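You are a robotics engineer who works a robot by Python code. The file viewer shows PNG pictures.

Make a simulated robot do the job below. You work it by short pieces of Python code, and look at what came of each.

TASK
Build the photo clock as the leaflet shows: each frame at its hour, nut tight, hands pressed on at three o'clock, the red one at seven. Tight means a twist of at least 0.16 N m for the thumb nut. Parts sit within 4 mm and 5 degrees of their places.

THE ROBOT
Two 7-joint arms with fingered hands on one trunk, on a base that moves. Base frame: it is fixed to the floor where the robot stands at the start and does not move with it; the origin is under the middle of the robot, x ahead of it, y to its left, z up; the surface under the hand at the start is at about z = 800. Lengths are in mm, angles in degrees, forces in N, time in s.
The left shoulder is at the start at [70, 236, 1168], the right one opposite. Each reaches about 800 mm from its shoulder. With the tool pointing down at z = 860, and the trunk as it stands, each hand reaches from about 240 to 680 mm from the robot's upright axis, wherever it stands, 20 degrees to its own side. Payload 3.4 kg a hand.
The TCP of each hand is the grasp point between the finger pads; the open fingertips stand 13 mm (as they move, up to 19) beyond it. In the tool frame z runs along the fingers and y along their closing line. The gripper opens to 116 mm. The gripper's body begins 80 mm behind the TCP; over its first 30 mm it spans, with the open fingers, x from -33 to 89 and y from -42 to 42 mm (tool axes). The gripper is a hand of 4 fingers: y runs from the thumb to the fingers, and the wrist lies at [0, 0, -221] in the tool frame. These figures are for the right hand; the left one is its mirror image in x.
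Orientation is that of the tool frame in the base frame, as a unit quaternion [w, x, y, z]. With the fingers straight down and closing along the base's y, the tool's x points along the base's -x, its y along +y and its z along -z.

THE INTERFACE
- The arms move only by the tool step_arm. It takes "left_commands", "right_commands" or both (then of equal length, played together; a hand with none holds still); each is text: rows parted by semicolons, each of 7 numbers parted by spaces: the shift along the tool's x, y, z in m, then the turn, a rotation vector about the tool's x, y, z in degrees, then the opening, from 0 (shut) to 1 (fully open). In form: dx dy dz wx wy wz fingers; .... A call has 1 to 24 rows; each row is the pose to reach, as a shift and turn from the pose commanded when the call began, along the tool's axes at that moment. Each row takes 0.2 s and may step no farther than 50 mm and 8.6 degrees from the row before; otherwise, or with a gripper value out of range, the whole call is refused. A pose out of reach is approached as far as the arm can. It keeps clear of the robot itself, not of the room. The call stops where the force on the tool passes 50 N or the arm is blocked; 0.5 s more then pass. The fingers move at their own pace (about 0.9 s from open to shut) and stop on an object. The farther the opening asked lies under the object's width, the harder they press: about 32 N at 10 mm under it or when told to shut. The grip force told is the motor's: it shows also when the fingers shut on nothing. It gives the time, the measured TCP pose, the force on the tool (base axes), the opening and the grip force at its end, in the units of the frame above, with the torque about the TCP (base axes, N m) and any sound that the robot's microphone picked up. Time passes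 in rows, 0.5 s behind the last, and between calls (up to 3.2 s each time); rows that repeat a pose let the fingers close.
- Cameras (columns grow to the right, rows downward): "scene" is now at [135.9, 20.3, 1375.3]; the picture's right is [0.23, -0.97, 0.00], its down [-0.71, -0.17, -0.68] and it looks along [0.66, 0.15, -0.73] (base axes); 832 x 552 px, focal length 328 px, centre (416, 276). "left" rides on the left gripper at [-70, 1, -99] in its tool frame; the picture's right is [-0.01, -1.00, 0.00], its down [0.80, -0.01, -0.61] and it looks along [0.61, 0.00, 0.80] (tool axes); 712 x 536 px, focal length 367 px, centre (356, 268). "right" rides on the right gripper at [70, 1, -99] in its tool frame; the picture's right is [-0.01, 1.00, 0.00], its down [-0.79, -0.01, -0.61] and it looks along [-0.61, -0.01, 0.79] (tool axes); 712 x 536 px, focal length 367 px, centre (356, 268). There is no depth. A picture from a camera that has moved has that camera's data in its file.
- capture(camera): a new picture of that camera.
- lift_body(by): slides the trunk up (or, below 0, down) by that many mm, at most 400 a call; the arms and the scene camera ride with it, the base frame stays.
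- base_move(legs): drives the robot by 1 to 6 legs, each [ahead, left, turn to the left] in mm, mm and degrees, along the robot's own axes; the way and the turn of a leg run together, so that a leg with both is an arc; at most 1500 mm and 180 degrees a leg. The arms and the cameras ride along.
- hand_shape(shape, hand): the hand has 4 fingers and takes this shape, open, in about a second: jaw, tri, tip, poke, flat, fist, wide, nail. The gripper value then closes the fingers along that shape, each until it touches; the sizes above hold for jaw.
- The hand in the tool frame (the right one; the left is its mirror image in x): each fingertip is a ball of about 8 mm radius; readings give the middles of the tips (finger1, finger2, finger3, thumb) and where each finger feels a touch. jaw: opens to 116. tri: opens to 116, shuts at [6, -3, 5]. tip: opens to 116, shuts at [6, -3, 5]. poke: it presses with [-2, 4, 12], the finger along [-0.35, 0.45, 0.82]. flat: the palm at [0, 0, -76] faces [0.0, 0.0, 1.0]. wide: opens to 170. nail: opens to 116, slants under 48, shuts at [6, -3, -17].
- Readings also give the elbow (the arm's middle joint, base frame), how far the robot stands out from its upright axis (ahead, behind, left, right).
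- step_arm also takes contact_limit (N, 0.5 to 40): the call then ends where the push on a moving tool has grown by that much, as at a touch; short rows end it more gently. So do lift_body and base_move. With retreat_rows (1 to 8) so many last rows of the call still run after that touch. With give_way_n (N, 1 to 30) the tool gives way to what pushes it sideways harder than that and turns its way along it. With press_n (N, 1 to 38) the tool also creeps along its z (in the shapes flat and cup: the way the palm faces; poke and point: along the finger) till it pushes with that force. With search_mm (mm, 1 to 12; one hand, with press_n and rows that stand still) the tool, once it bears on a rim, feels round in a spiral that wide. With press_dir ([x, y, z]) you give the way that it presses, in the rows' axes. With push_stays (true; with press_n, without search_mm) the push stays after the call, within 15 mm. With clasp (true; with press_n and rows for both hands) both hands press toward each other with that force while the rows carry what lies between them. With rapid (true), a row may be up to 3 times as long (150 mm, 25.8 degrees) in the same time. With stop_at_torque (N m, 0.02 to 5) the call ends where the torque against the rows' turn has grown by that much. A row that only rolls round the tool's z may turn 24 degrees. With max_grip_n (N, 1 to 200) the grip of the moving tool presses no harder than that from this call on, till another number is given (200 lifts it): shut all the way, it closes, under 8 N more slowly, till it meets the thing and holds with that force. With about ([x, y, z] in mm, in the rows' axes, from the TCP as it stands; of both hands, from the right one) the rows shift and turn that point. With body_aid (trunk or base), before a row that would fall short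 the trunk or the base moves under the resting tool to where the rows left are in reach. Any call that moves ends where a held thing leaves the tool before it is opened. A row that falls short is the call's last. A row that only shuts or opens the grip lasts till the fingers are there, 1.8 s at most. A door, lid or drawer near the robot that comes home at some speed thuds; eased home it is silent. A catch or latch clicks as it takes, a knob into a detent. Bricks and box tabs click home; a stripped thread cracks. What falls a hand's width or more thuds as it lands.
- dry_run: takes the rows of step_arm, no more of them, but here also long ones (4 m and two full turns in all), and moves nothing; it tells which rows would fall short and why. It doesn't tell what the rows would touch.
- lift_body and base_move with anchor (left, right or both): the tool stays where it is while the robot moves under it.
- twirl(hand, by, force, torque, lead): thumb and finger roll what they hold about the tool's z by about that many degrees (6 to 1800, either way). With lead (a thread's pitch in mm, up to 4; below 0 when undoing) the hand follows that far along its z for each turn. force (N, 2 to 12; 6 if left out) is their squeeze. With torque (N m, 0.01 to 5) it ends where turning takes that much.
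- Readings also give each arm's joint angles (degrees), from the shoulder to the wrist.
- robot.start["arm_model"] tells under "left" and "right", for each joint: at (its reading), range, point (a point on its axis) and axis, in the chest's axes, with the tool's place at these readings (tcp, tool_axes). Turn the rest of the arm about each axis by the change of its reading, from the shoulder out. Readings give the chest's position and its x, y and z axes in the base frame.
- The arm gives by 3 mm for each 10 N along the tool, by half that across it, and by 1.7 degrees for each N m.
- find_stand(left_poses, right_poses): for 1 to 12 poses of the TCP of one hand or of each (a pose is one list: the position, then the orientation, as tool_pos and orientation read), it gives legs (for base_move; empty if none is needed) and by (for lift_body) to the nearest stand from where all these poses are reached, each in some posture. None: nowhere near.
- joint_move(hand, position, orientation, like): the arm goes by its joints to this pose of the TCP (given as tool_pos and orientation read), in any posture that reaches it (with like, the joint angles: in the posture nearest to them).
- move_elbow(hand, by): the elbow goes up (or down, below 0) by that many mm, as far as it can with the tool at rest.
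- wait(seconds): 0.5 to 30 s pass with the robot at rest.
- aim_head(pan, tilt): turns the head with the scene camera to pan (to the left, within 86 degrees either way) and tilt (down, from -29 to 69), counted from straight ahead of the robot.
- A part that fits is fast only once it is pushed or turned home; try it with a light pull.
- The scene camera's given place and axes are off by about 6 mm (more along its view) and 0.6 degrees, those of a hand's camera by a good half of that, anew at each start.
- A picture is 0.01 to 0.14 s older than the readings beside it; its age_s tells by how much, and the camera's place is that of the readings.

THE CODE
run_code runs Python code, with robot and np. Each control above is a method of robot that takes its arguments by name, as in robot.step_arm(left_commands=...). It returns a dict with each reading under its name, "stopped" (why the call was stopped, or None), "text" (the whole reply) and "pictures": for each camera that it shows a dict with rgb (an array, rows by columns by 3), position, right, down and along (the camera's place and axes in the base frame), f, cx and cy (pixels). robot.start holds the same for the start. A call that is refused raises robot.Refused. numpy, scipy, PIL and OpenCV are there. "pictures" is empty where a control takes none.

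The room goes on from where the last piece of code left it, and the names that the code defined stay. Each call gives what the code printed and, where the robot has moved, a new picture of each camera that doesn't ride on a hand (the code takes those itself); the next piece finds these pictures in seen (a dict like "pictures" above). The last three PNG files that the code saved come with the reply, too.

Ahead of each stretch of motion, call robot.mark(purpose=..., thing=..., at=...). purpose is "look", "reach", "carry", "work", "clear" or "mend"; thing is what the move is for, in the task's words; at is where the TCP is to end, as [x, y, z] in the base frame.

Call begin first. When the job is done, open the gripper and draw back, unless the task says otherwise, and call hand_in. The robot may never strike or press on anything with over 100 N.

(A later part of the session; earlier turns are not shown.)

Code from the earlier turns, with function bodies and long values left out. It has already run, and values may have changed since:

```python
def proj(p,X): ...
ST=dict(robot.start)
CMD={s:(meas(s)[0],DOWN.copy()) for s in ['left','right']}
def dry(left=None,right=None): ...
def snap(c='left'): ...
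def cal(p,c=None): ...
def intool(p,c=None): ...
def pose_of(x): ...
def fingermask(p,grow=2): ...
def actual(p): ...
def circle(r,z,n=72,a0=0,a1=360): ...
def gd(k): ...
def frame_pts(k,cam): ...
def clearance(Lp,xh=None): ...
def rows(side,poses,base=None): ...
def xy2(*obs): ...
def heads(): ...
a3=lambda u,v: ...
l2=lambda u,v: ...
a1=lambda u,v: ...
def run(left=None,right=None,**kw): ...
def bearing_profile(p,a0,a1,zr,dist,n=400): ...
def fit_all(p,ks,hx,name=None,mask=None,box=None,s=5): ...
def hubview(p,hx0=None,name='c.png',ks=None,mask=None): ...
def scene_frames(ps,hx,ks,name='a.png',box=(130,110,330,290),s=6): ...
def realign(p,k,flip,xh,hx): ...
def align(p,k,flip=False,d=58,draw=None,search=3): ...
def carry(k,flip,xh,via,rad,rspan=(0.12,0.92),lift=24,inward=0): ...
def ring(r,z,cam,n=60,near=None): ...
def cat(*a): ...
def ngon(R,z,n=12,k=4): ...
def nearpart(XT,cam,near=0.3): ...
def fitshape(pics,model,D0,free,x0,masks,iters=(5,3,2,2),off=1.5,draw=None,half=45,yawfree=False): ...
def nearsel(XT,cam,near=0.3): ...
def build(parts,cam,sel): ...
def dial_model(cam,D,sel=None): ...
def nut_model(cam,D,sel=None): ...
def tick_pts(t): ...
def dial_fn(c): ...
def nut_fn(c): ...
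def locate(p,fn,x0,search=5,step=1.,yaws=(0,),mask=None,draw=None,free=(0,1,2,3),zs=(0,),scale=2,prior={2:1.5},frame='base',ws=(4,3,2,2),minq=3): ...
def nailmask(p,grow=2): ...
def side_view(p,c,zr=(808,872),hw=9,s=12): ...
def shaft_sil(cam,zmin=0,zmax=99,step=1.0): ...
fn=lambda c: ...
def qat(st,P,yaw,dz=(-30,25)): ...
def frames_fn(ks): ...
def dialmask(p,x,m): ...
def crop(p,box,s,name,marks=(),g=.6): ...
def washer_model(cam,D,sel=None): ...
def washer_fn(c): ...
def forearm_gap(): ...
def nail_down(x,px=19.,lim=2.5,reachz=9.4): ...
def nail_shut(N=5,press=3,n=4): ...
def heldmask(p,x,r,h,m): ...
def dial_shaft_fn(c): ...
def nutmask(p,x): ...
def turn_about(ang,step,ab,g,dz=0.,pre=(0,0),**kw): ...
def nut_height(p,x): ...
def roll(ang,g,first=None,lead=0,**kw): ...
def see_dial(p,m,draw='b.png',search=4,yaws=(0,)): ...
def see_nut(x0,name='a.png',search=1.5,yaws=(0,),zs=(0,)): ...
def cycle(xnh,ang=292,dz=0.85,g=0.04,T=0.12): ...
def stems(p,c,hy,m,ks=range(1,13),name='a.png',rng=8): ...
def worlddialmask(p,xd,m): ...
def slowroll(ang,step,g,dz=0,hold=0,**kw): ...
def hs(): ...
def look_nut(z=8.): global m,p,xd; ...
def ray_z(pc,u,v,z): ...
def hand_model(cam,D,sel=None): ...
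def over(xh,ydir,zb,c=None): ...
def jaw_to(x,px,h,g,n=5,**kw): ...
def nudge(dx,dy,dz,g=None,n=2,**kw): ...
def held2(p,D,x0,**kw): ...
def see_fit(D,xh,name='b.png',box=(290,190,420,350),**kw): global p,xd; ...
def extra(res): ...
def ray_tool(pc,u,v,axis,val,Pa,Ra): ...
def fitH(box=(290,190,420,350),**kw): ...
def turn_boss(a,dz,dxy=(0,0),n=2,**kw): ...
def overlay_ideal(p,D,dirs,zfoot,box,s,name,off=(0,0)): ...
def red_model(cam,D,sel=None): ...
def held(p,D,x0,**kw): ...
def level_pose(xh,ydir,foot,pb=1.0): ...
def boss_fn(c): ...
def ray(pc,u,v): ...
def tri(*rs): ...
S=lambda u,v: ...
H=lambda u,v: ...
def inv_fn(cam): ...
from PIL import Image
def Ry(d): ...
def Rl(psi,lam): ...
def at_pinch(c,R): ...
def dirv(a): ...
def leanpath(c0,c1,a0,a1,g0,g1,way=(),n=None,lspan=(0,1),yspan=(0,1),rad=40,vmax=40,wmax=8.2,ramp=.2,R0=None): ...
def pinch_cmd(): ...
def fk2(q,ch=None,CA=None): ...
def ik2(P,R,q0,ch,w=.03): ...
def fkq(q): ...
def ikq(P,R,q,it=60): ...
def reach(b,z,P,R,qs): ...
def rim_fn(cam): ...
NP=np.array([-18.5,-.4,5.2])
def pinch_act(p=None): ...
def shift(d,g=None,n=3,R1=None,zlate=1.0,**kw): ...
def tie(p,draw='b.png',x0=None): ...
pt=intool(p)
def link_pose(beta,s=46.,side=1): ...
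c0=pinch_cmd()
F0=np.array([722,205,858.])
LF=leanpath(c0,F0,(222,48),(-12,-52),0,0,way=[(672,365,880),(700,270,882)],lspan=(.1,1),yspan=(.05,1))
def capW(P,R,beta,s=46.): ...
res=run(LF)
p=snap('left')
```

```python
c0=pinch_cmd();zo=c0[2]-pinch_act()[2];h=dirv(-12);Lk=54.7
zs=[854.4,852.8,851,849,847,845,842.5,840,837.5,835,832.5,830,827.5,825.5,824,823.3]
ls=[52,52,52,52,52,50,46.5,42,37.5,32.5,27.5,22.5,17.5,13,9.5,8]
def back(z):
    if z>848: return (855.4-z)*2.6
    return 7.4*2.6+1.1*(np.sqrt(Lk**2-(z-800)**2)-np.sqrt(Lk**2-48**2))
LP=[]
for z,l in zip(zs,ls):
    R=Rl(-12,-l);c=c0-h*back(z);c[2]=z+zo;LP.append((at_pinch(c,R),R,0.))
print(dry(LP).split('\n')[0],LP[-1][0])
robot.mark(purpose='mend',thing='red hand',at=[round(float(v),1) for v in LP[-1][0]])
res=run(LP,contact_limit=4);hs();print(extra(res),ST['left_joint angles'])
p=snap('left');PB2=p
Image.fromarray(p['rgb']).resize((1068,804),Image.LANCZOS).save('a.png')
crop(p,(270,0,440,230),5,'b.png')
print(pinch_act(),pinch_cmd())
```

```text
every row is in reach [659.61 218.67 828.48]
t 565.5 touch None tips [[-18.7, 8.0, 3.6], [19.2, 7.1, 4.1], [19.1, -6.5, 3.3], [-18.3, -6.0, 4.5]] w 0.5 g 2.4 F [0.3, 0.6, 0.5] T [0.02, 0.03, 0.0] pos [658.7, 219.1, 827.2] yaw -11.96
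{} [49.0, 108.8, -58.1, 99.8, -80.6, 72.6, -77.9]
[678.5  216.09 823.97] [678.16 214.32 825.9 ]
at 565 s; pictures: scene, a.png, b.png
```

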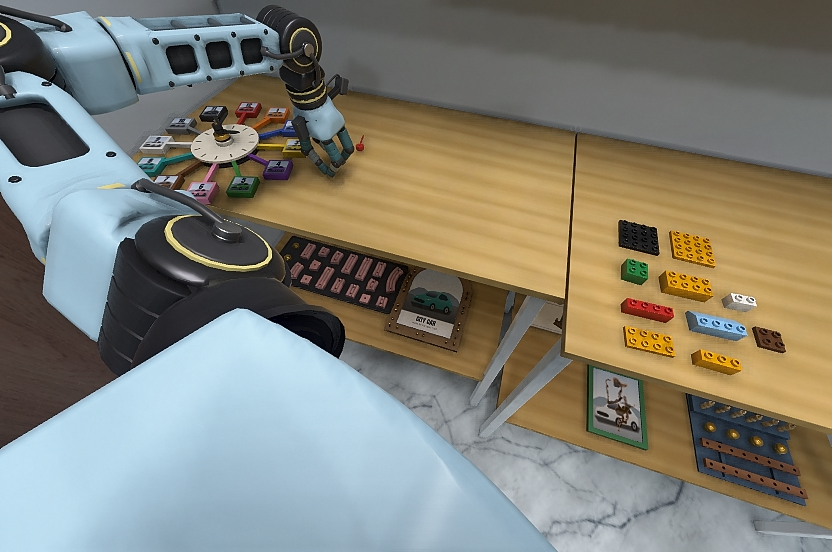

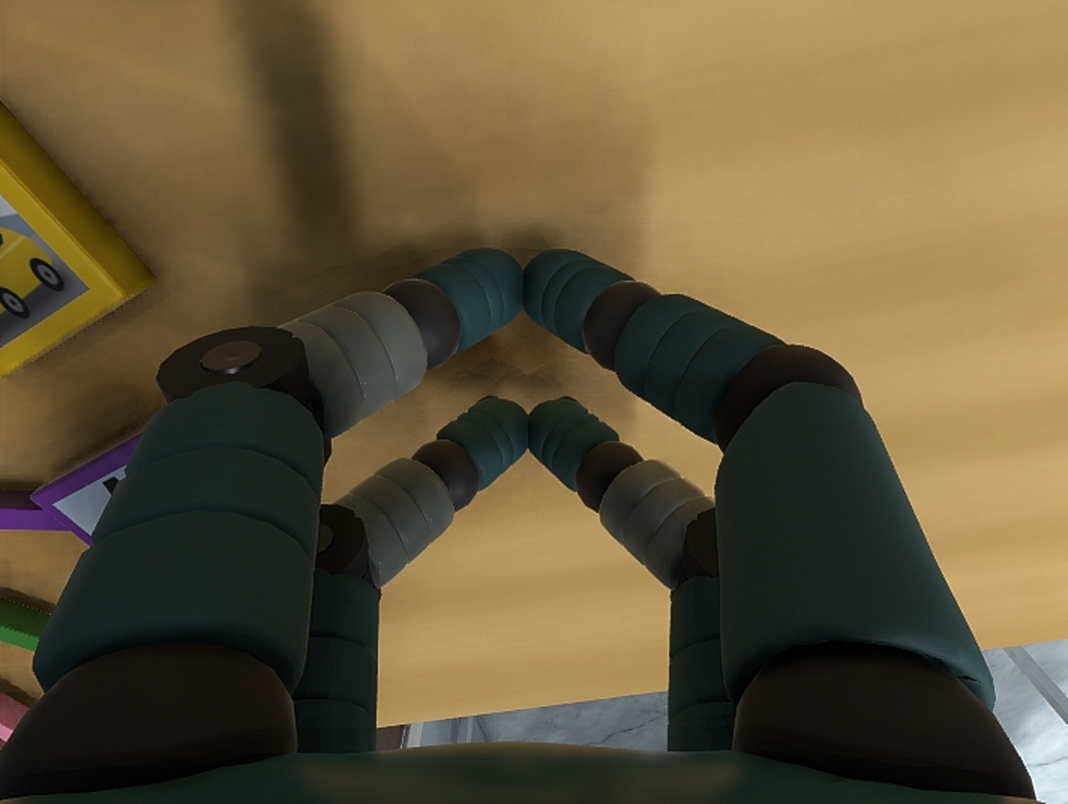

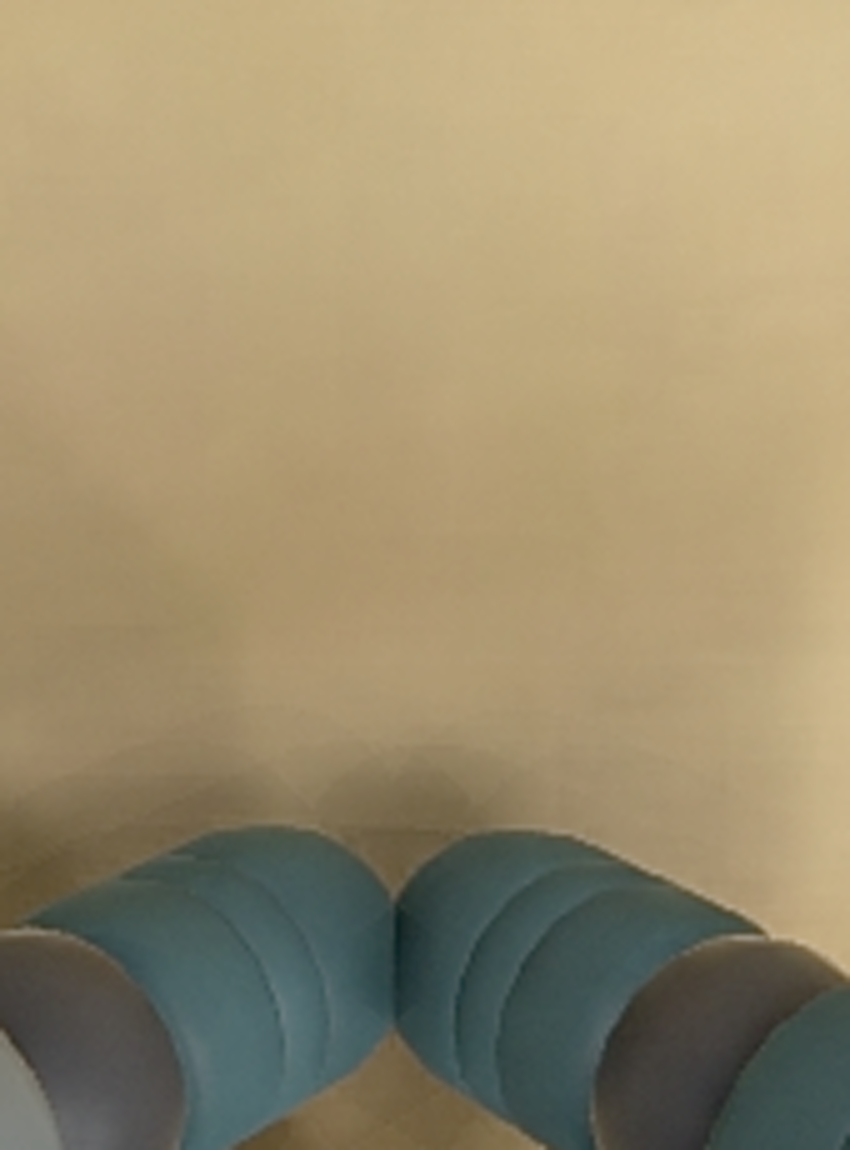

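```python
ps=snap('scene');PS1=ps
crop(ps,(335,120,395,165),18,'a.png',g=.8)
pc=cal(ps);print(ray_z(pc,360,147,805),ray_z(pc,363,135,802))
print(res['text'][:900])
```

```text
[759.15 206.97 805.  ] [808.37 221.12 802.  ]
t: 565.5
left_tool_pos: [658.7, 219.1, 827.2]
left_orientation: [0.069, 0.104, 0.992, -0.009]
left_contact_force: [0.3, 0.6, 0.5]
left_ft_torque: [0.02, 0.03, 0.0]
left_gripper_width: 0.5
left_grasp_force: 2.4
left_shape: jaw
left_fingertips: [[-18.7, 8.0, 3.6], [19.2, 7.1, 4.1], [19.1, -6.5, 3.3], [-18.3, -6.0, 4.5]]
left_joint angles: [49.0, 108.8, -58.1, 99.8, -80.6, 72.6, -77.9]
left_elbow: [339.9, 324.4, 1095.5]
right_tool_pos: [189.9, -551.0, 979.3]
right_orientation: [0.001, 0.342, 0.94, -0.002]
right_contact_force: [0.1, -0.1, -0.4]
right_ft_torque: [-0.01, 0.0, -0.05]
right_gripper_width: 115.7
right_grasp_force: 0.0
right_shape: jaw
right_fingertips: [[18.6, 66.4, 5.2], [-19.0, 66.3, 5.2], [-18.1, -66.5, 5.1], [19.0, -66.4, 5.5]]
right_joint angles: [123.5, 83.0, -91.9, 123.1, -68.5, 113.5, 144.5]
right_elbow: [-81.5, -592.2, 1068.9]
left joints allow a turn about the tool's z
at 565 s; pictures: a.png
```

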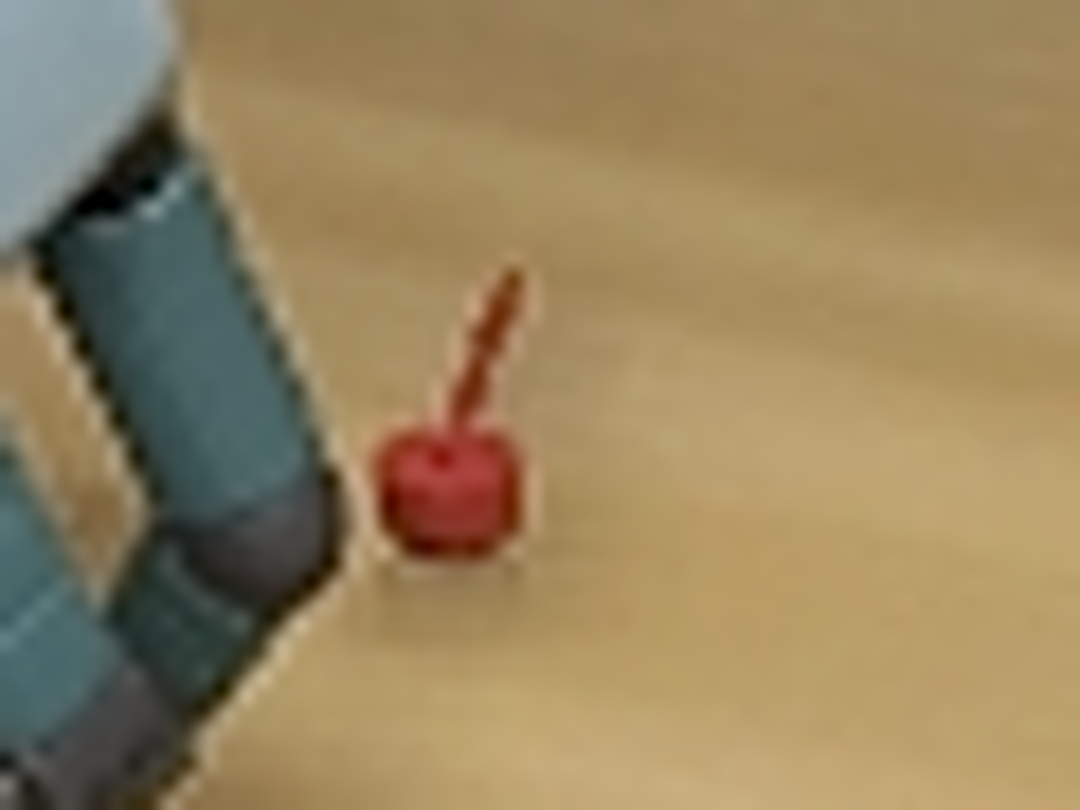

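```python
NP=np.array([19.1,0,4.4])
bnow=ST['robot x, y, heading'];capc=np.array([757,207,808.6])
for b in (bnow,(bnow[0],bnow[1]-80,-30),(bnow[0]-50,bnow[1]-60,-30)):
  for z in (1040,980,920):
    o=[]
    for c,a,qs in ((capc,(16,-55),[60,110,-80,100,-120,60,-20]),((740,150,858),(105,50),[60,110,-80,100,-50,70,20]),((740,185,820),(105,0),[60,110,-80,100,-70,80,20]),((661,477,862),(-12,0),[50,100,-70,60,-80,80,-90])):
        R=Rl(*a);r=reach(b,z,at_pinch(c,R),R,qs);o.append((round(r[2] if r[1]<1 else -r[1]),r[0].round(0).astype(int).tolist()))
    print(np.round(b),z,[v[0] for v in o],o[0][1],o[1][1],o[3][1])
for lam in (45,50,55):
    c0=CMD['left'][0]+CMD['left'][1]@NP
    L=leanpath(c0,capc,(-12,-8),(16,-lam),0,.25,way=[capc-dirv(16)*40+[0,0,40]]);print(lam,dry(L).split('\n')[0])
```

```text
[ 63. -92. -30.] 1040 [11, 44, 21, -10] [57, 102, -77, 113, -153, 52, 0] [67, 93, -79, 65, -33, 71, 3] [96, 73, -36, 7, -150, 97, -143]
[ 63. -92. -30.] 980 [22, 38, 13, -19] [57, 106, -68, 115, -142, 56, -9] [69, 94, -70, 66, -40, 77, 11] [101, 76, -35, 18, -155, 107, -142]
[ 63. -92. -30.] 920 [29, 30, 7, -32] [60, 107, -59, 115, -132, 61, -19] [71, 92, -58, 64, -47, 85, 19] [133, 67, -54, 4, -164, 106, -147]
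[  63. -172.  -30.] 1040 [15, 29, 22, -47] [69, 110, -91, 106, -149, 40, -9] [68, 87, -80, 41, -31, 86, -8] [80, 81, -20, 15, -150, 92, -147]
[  63. -172.  -30.] 980 [27, 23, 13, -68] [62, 114, -76, 109, -137, 43, -18] [72, 89, -69, 43, -42, 92, 1] [121, 75, -37, 9, -164, 97, -152]
[  63. -172.  -30.] 920 [31, 14, 6, -119] [62, 116, -66, 109, -125, 48, -29] [80, 86, -59, 40, -56, 101, 8] [125, 78, -44, 23, -157, 109, -152]
[  13. -152.  -30.] 1040 [18, -13, 22, -69] [59, 99, -79, 96, -146, 41, -11] [75, 63, -36, 6, -83, 100, -12] [84, 75, -20, 16, -156, 92, -146]
[  13. -152.  -30.] 980 [29, -9, 16, -73] [59, 102, -70, 98, -135, 46, -22] [87, 63, -33, 6, -95, 104, -8] [113, 72, -34, 10, -164, 94, -148]
[  13. -152.  -30.] 920 [37, -14, -7, -111] [61, 103, -61, 98, -127, 53, -32] [100, 62, -29, 5, -110, 108, -4] [134, 68, -46, 8, -164, 102, -154]
45 every row is in reach
50 every row is in reach
55 every row is in reach
at 565 s; pictures: scene
```

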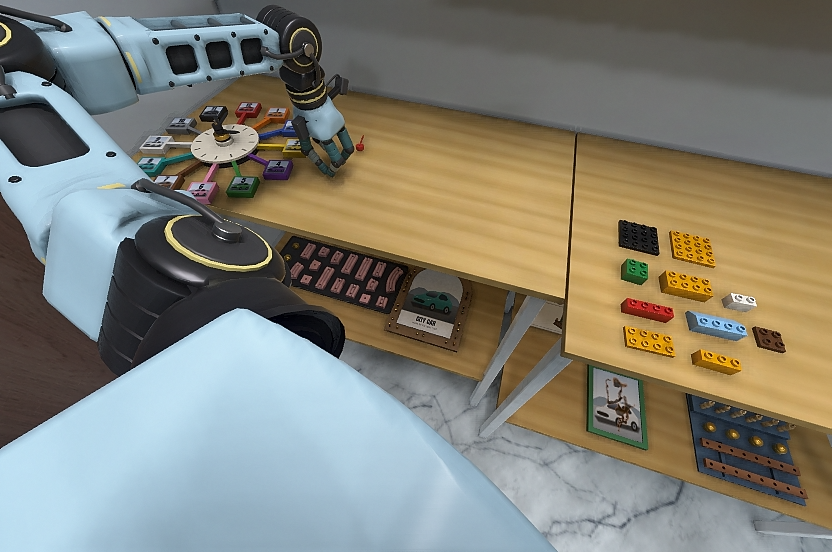

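```python
c0=pinch_cmd();pre=capc-dirv(16)*12+[0,0,22]
L=leanpath(c0,pre,(-12,-8),(16,-54),0,.26,way=[(700,205,840)],gspan=None) if False else leanpath(c0,pre,(-12,-8),(16,-54),0,.26,way=[(700,205,840)],wmax=6.5,vmax=25)
print(len(L));robot.mark(purpose='mend',thing='red hand',at=[round(float(v),1) for v in at_pinch(capc,Rl(16,-54))])
res=run(L);hs();print(extra(res),ST['left_joint angles'])
p=snap('left');PC1=p
Image.fromarray(p['rgb']).resize((1068,804),Image.LANCZOS).save('a.png')
crop(p,(270,110,440,320),5,'b.png')
print(pinch_act(),pinch_cmd())
```

```text
9
t 567.9 touch None tips [[-18.6, 23.0, 3.9], [19.0, 23.2, 4.4], [19.1, -22.1, 4.7], [-19.1, -22.8, 5.2]] w 30.1 g 0.0 F [0.5, -0.1, -0.3] T [0.0, 0.03, -0.01] pos [754.3, 207.1, 846.6] yaw 16.12
{} [51.7, 106.9, -70.4, 116.4, -147.9, 51.8, -1.3]
[746.91 204.21 829.08] [745.46 203.69 830.6 ]
at 568 s; pictures: scene, a.png, b.png
```

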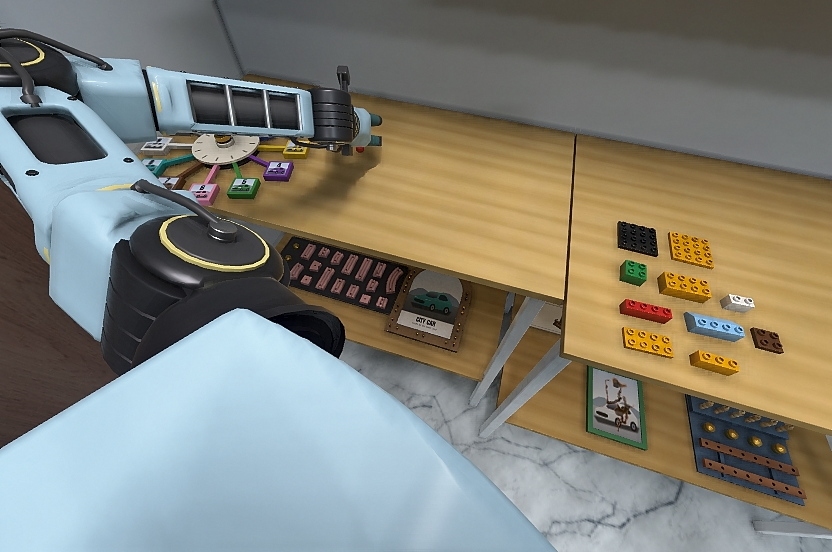

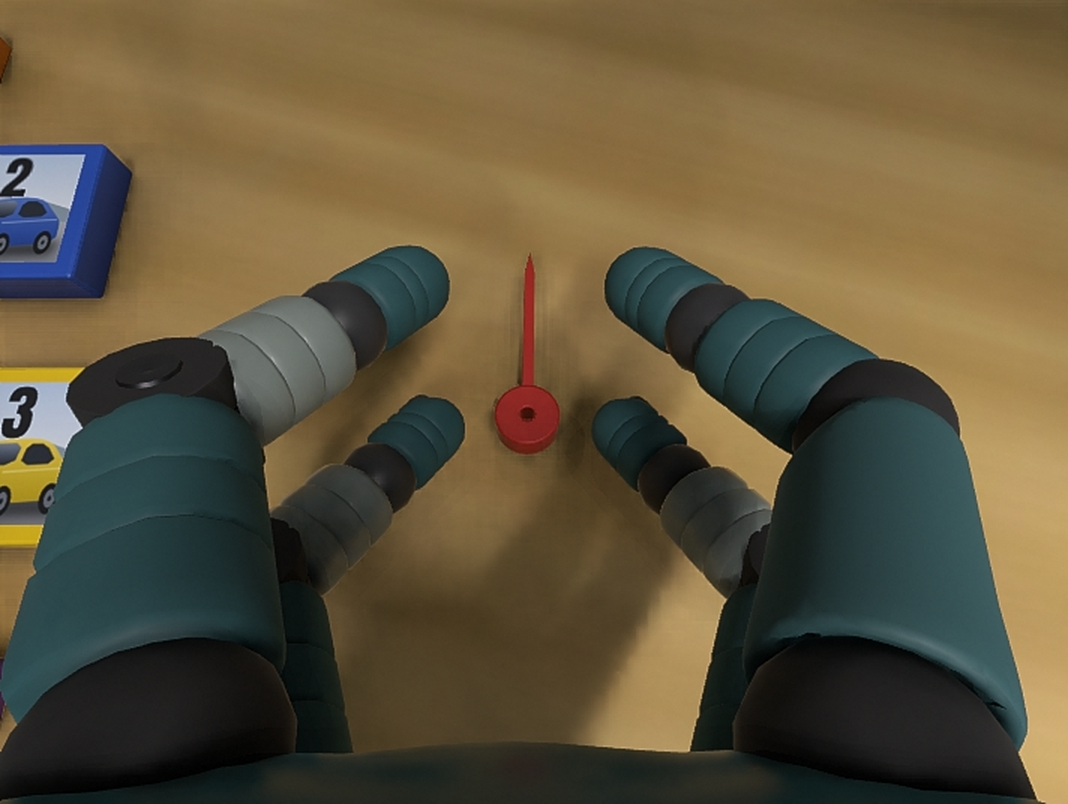

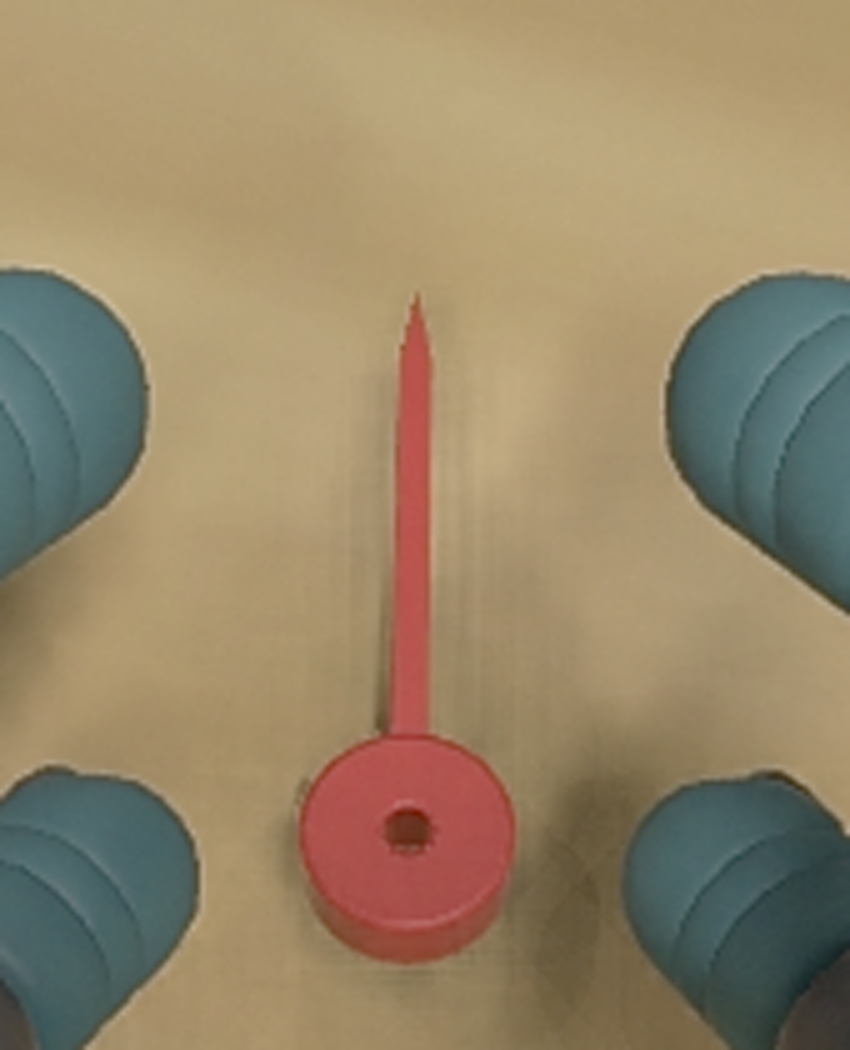

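```python
def inv2(cam):
    X,T=inv_fn(cam);C,E=circle(8.72,-8,48);m=(C[:,:2]@cam[:2])/8.72/np.linalg.norm(cam[:2])>.35
    return np.vstack([X,C[m]]),np.vstack([T,E[m]])
pc=cal(p);g0=ray_z(pc,270+408/5,110+830/5,811.5);print(g0,ray_z(pc,270+417/5,110+290/5,803))
for z0,pi0 in ((811.5,8),(811.5,2)):
    x,i=locate(p,inv2,[g0[0],g0[1],z0,15.3,pi0,0],mask=fingermask(p),search=1,step=.5,yaws=(-1,0,1),zs=(-1,0,1),free=(0,1,2,3,4,5),prior={2:2.,5:3},draw='a.png',scale=6);t,R=pose_of(x);print(x,i,'tip',t+R@[59,0,0],'mid',t+R@[0,0,-4])
xC=x
```

```text
[756.17 206.86 811.5 ] [809.69 221.84 803.  ]
[755.7  206.71 813.95  15.57   9.9    0.67] (115, 0.15) tip [811.65 222.42 803.81] mid [755.02 206.57 810.01]
[755.71 206.71 813.91  15.58   9.92   0.63] (114, 0.15) tip [811.66 222.43 803.75] mid [755.03 206.57 809.97]
at 568 s; pictures: a.png
```

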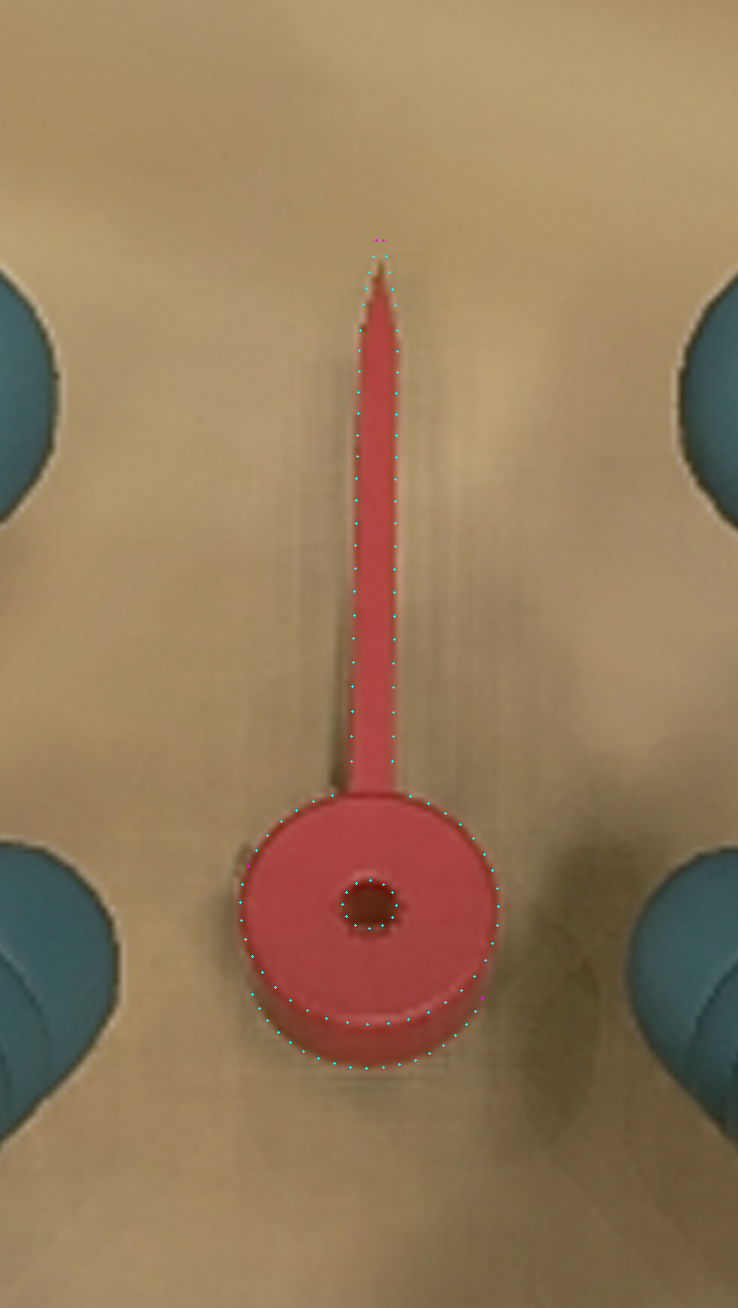

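```python
t,R=pose_of(xC);tg=t+R@[0,0,-3.2];d=tg-pinch_act(PC1);print(d)
res=shift(d,g=.21,n=6,R1=Rl(15.6,-54),zlate=1.3,contact_limit=2);hs();print(extra(res))
def see_inv(p,x0,draw='a.png'):
    x,i=locate(p,inv2,x0,mask=fingermask(p),search=2,step=.5,yaws=(-1,0,1),zs=(-1,0,1),free=(0,1,2,3,4,5),prior={2:2.,4:2,5:3},draw=draw,scale=6)
    t,R=pose_of(x);Pa,Ra=actual(p);c=Pa+Ra@NP;print(x,i,'pinch in part',R.T@(c-t),'tips',[R.T@(Pa+Ra@q-t) for q in p['tips'][[1,2]]],'pinch z',c[2]);return x
p=snap('left');PC2=p;xC2=see_inv(p,xC)
crop(p,(290,220,420,330),8,'b.png',marks=[(proj(intool(p),[NP]),(0,255,255))])
```

```text
[  8.26   2.38 -18.33]
t 569.8 touch None tips [[-19.1, 19.6, 4.2], [18.1, 20.4, 4.9], [19.2, -20.6, 5.2], [-19.2, -19.8, 4.1]] w 24.8 g 0.1 F [-0.1, 0.1, 0.3] T [-0.01, 0.03, 0.02] pos [761.5, 208.4, 830.5] yaw 15.94
{}
[755.76 206.53 813.13  15.5    9.88   0.82] (115, 0.24) pinch in part [ 0.06  0.18 -2.14] tips [array([ 0.89, 20.59, -1.8 ]), array([  0.78, -20.42,  -2.23])] pinch z 811.0176493238725
at 570 s; pictures: scene, a.png, b.png
```

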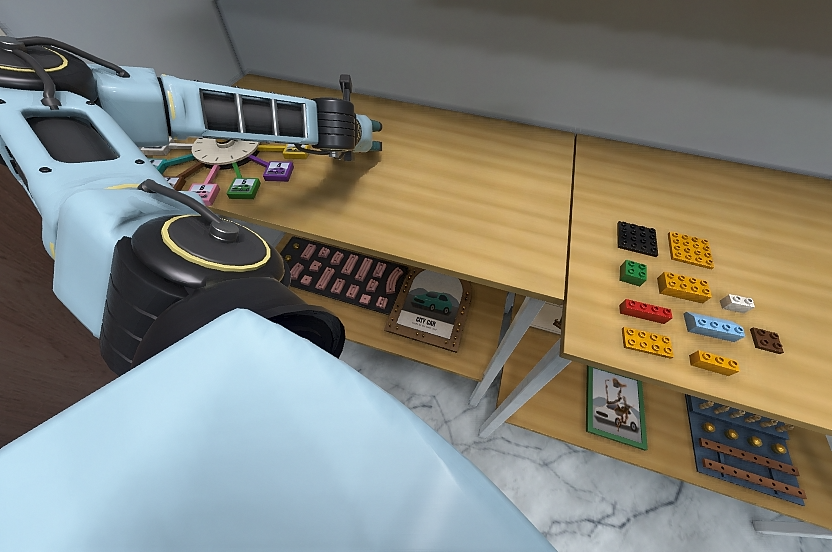

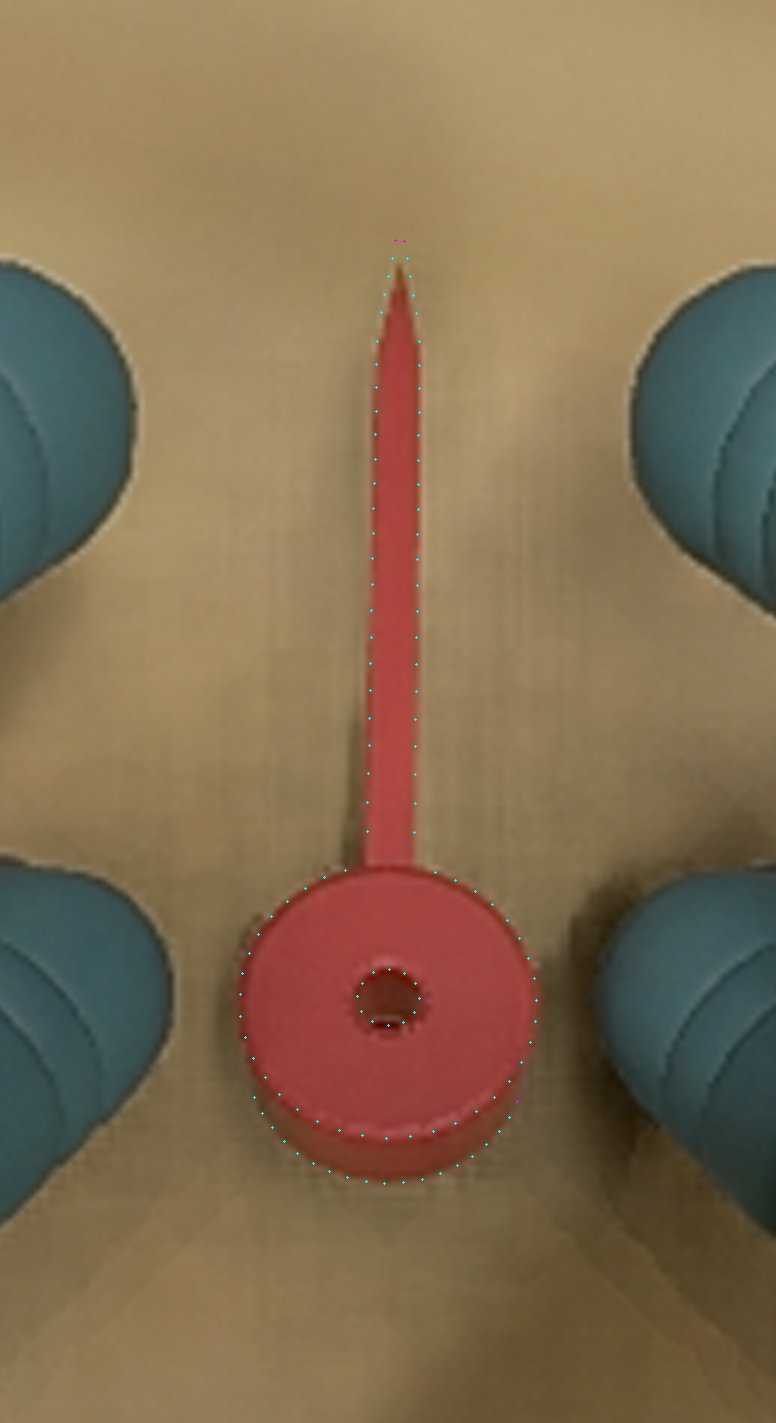

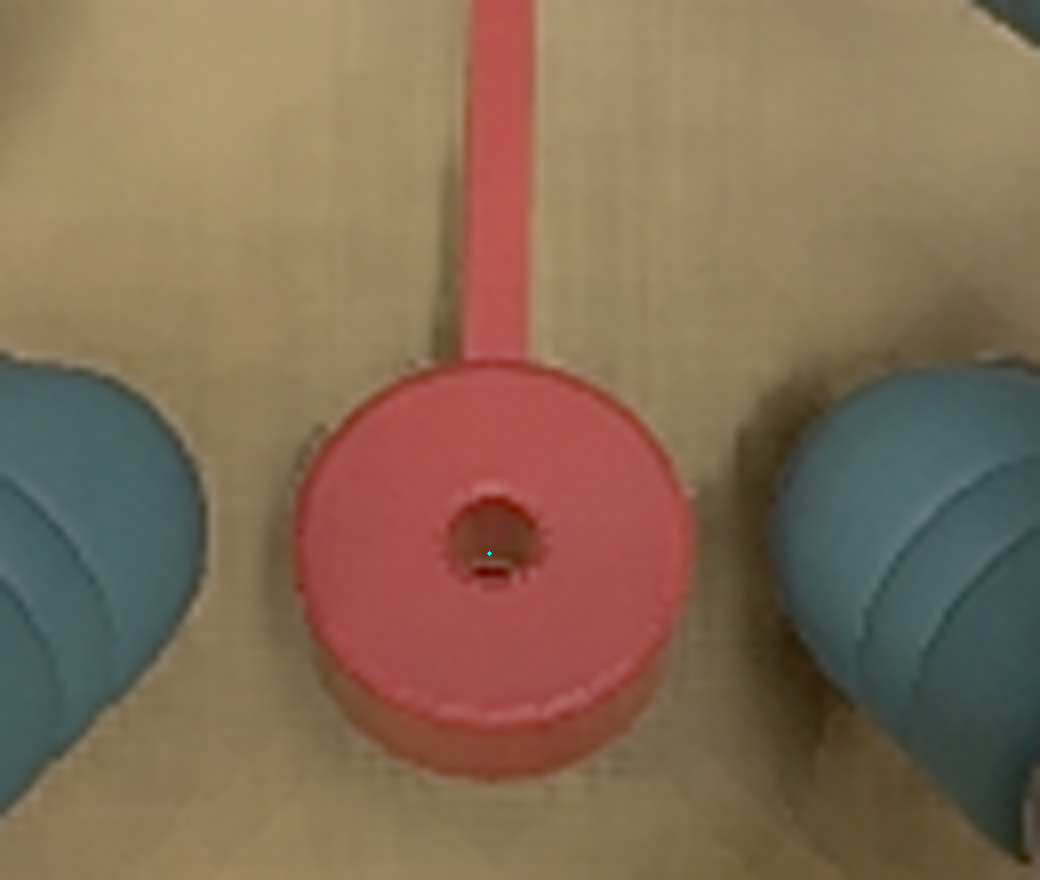

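```python
c=pinch_cmd();NP=np.array([18.7,0,5.0])
res=shift(-dirv(15.6)*1.1+[0,0,-1.5],n=2,contact_limit=1.5);hs();print(extra(res))
p=snap('left');PC3=p;xC3=see_inv(p,xC2)
crop(p,(290,220,420,330),8,'b.png',marks=[(proj(intool(p),[NP]),(0,255,255))])
```

```text
t 570.6 touch None tips [[-19.1, 19.6, 4.2], [18.1, 20.4, 4.9], [19.2, -20.6, 5.2], [-19.2, -19.8, 4.1]] w 24.8 g 0.1 F [-0.2, 0.8, -0.4] T [0.02, 0.02, 0.01] pos [760.1, 209.1, 827.7] yaw 15.94
{}
[754.24 206.97 812.58  15.65   9.69   1.23] (112, 0.22) pinch in part [-0.35  0.33 -3.21] tips [array([-0.19, 20.74, -3.14]), array([ -0.38, -20.28,  -3.23])] pinch z 809.4804632448336
at 571 s; pictures: scene, a.png, b.png
```

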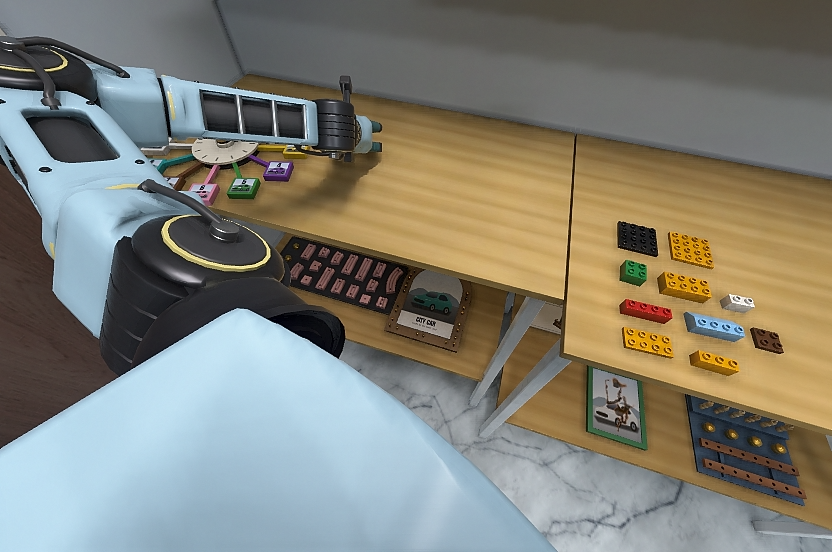

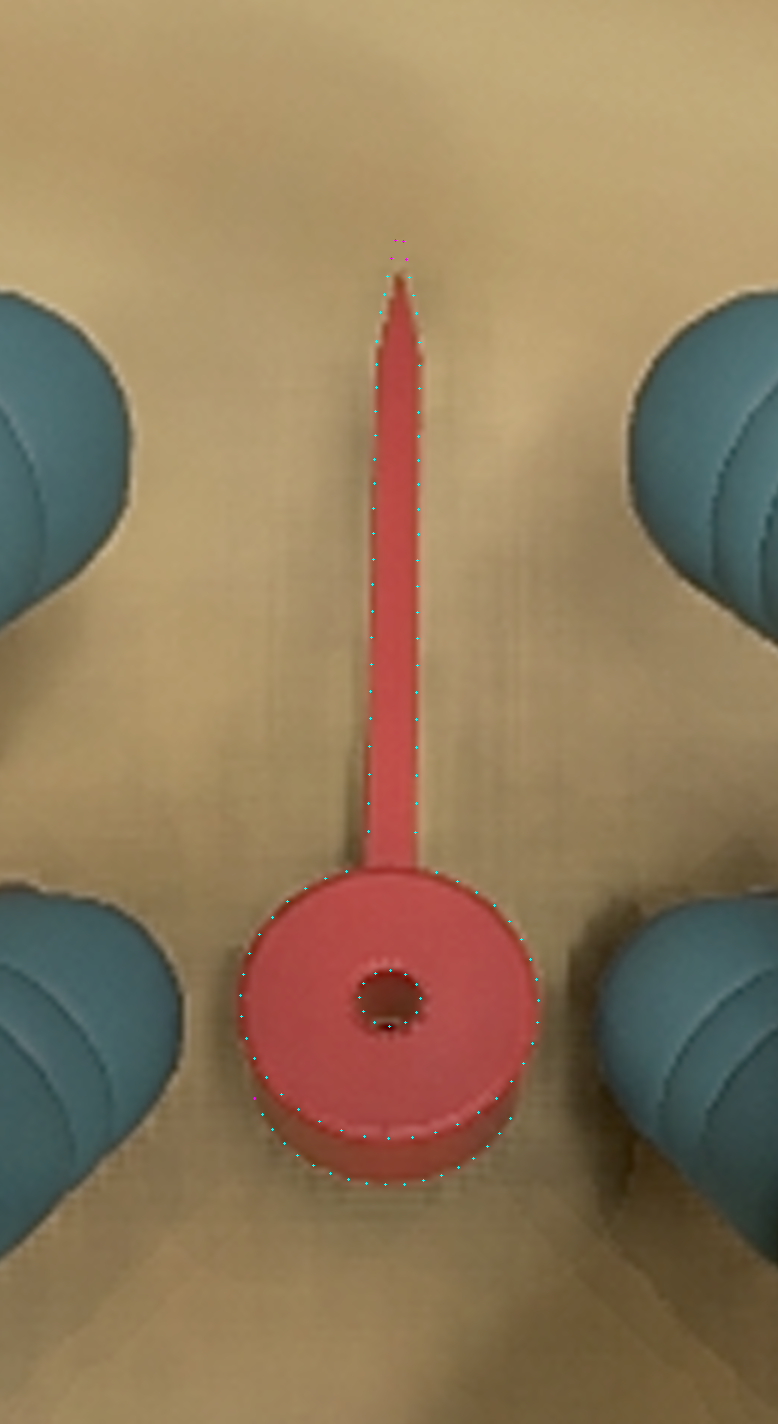

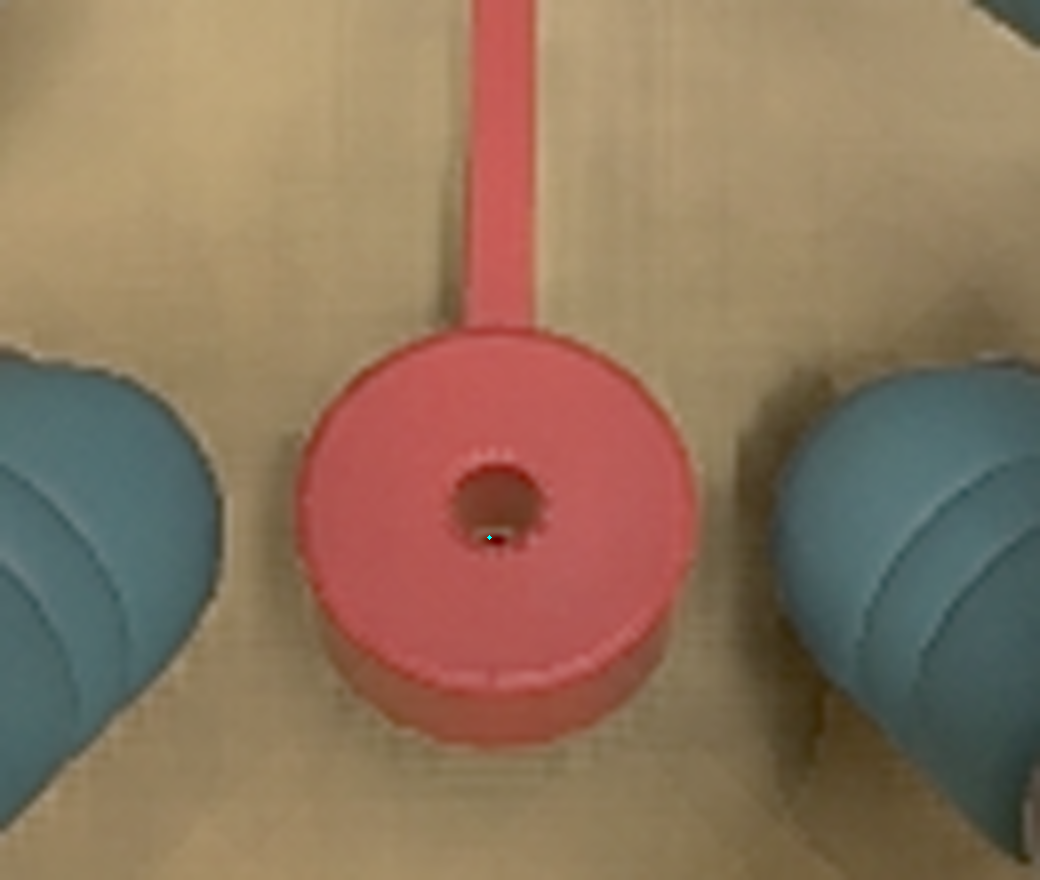

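```python
P0,R0=CMD['left']
res=run([(P0,R0,.16),(P0,R0,0.)],max_grip_n=2.2);hs();print(extra(res))
p=snap('left');PC4=p;xC4=see_inv(p,xC3)
crop(p,(290,140,420,330),6,'b.png',marks=[(proj(intool(p),[NP]),(0,255,255))])
```

```text
t 576.6 touch [None, [18.4, 9.5, 3.9], [18.4, -8.5, 5.6], None] tips [[-18.8, 15.5, 3.3], [18.3, 15.0, 4.8], [19.3, -14.9, 4.1], [-19.2, -14.8, 3.8]] w 17.0 g 2.2 F [-1.1, -0.3, 0.7] T [-0.05, 0.04, 0.0] pos [760.0, 208.9, 827.5] yaw 15.94
{'left_mean force': [0.14, -0.07, 0.14], 'right_mean force': [0.02, 0.0, -0.01]}
[754.32 207.15 812.45  17.46   9.39   0.68] (93, 0.23) pinch in part [-0.58  0.1  -3.33] tips [array([-0.14, 15.1 , -3.04]), array([ -2.09, -14.76,  -3.3 ])] pinch z 809.2641347287349
at 577 s; pictures: scene, a.png, b.png
```

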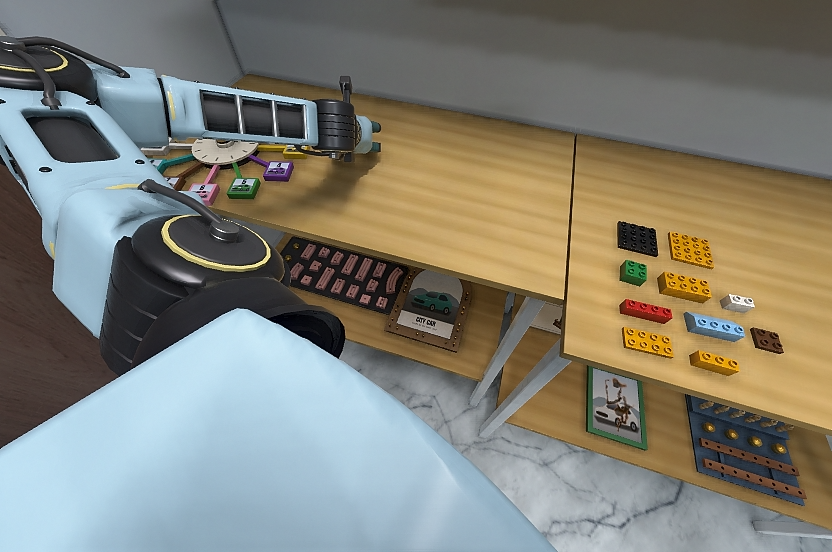

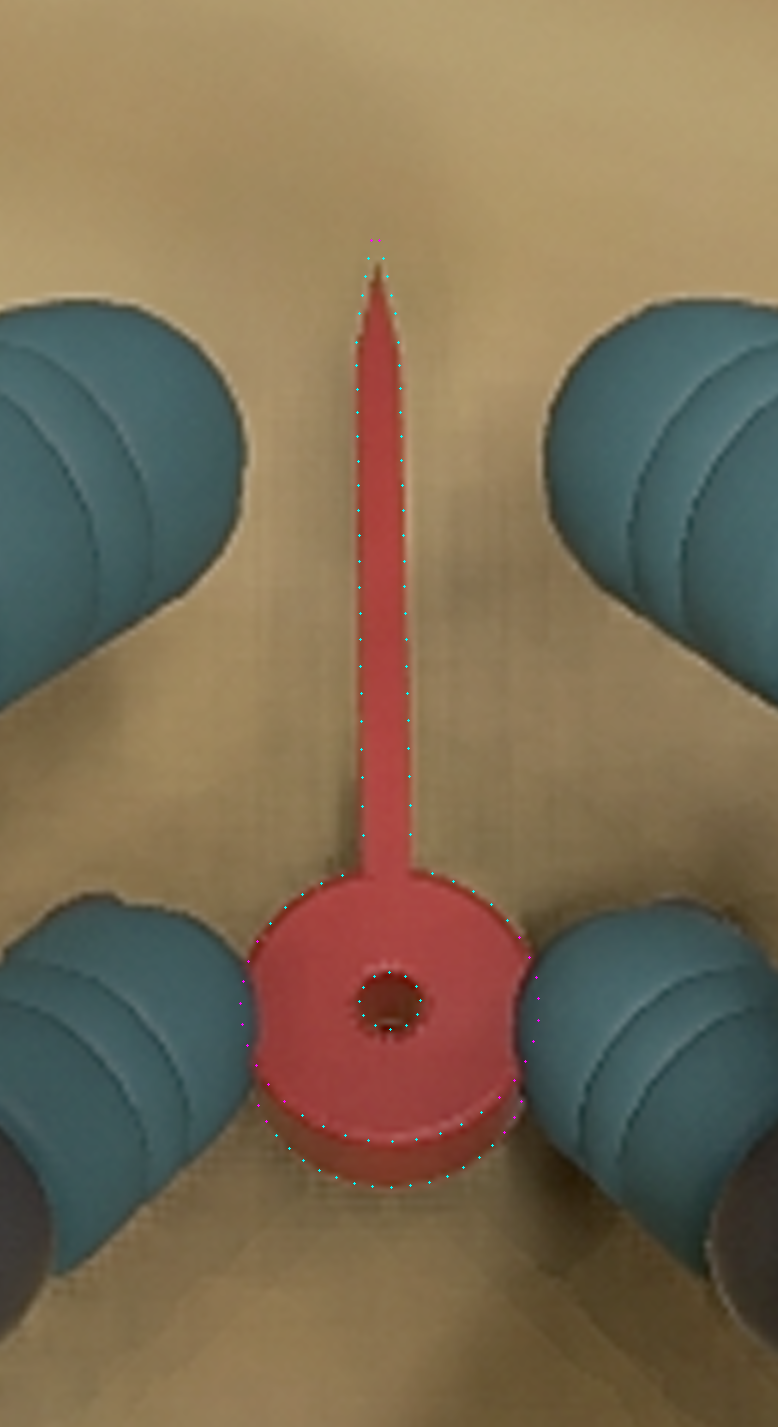

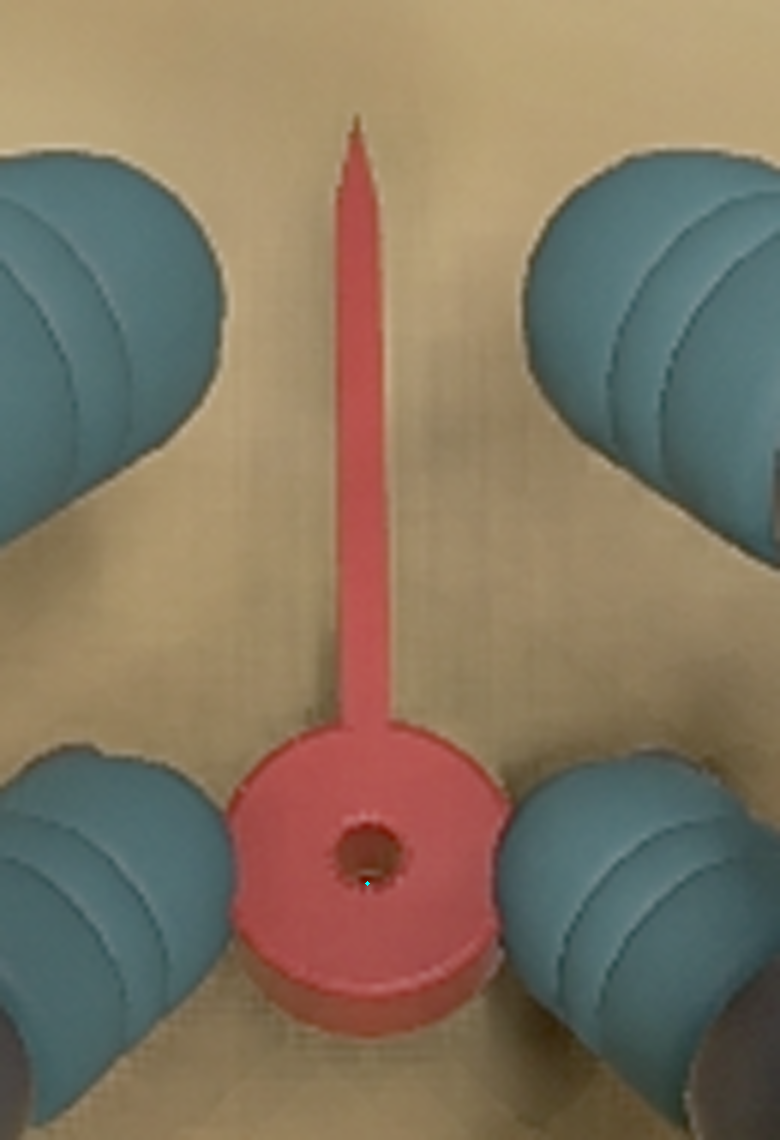

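```python
def inhand(x,p):
    t,R=pose_of(x);Pa,Ra=actual(p);return Ra.T@(t-Pa),Ra.T@R
tH,RH=inhand(xC4,PC4);TIP=tH+RH@[57,0,-1];print(tH,TIP,np.degrees(np.arctan2(RH[0,0],RH[2,0])))
c0=pinch_cmd();F1=np.array([702,108,862.])
LF=leanpath(c0,F1,(15.6,-54),(105,53),0,0,way=[(748,203,858),(715,165,874)],lspan=(.12,1),yspan=(.12,1),rad=30,vmax=25,wmax=8.3)
print(len(LF),dry(LF).split('\n')[0])
for P,R,g in LF[::2]+LF[-1:]:
    w=P+R@[0,0,-221];print((P+R@NP).round(0),'tip',(P+R@TIP).round(0),'cam',(P+R@[-89,0,-80]).round(0),'wrist',w.round(0),'shelf %.0f'%(np.hypot(max(0,775-w[0]),max(0,1118-w[2]))-44))
```

```text
[15.46 -0.12  4.04] [-8.98  1.55 55.52] -26.40108482155478
21 every row is in reach
[753. 206. 813.] tip [808. 223. 806.] cam [748. 204. 950.] wrist [588. 160. 961.] shelf 200
[752. 205. 825.] tip [806. 223. 817.] cam [748. 204. 962.] wrist [589. 158. 975.] shelf 191
[749. 203. 841.] tip [798. 228. 822.] cam [768. 212. 976.] wrist [ 622.  144. 1019.] shelf 138
[743. 197. 855.] tip [783. 227. 825.] cam [784. 226. 983.] wrist [ 664.  141. 1060.] shelf 82
[734. 187. 864.] tip [762. 218. 825.] cam [788. 242. 978.] wrist [ 699.  151. 1085.] shelf 39
[724. 175. 869.] tip [741. 202. 821.] cam [779. 258. 963.] wrist [ 723.  173. 1096.] shelf 12
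[716. 160. 871.] tip [723. 180. 817.] cam [763. 268. 941.] wrist [ 735.  204. 1092.] shelf 4
[711. 145. 869.] tip [711. 153. 812.] cam [739. 272. 913.] wrist [ 731.  237. 1075.] shelf 17
[707. 129. 866.] tip [705. 125. 809.] cam [712. 265. 880.] wrist [ 712.  266. 1047.] shelf 51
[703. 115. 863.] tip [704.  98. 808.] cam [684. 249. 847.] wrist [ 678.  286. 1010.] shelf 101
[702. 108. 862.] tip [707.  85. 809.] cam [668. 236. 827.] wrist [652. 293. 983.] shelf 138
[702. 108. 862.] tip [707.  85. 809.] cam [668. 236. 827.] wrist [652. 293. 983.] shelf 138
at 579 s; pictures: scene
```

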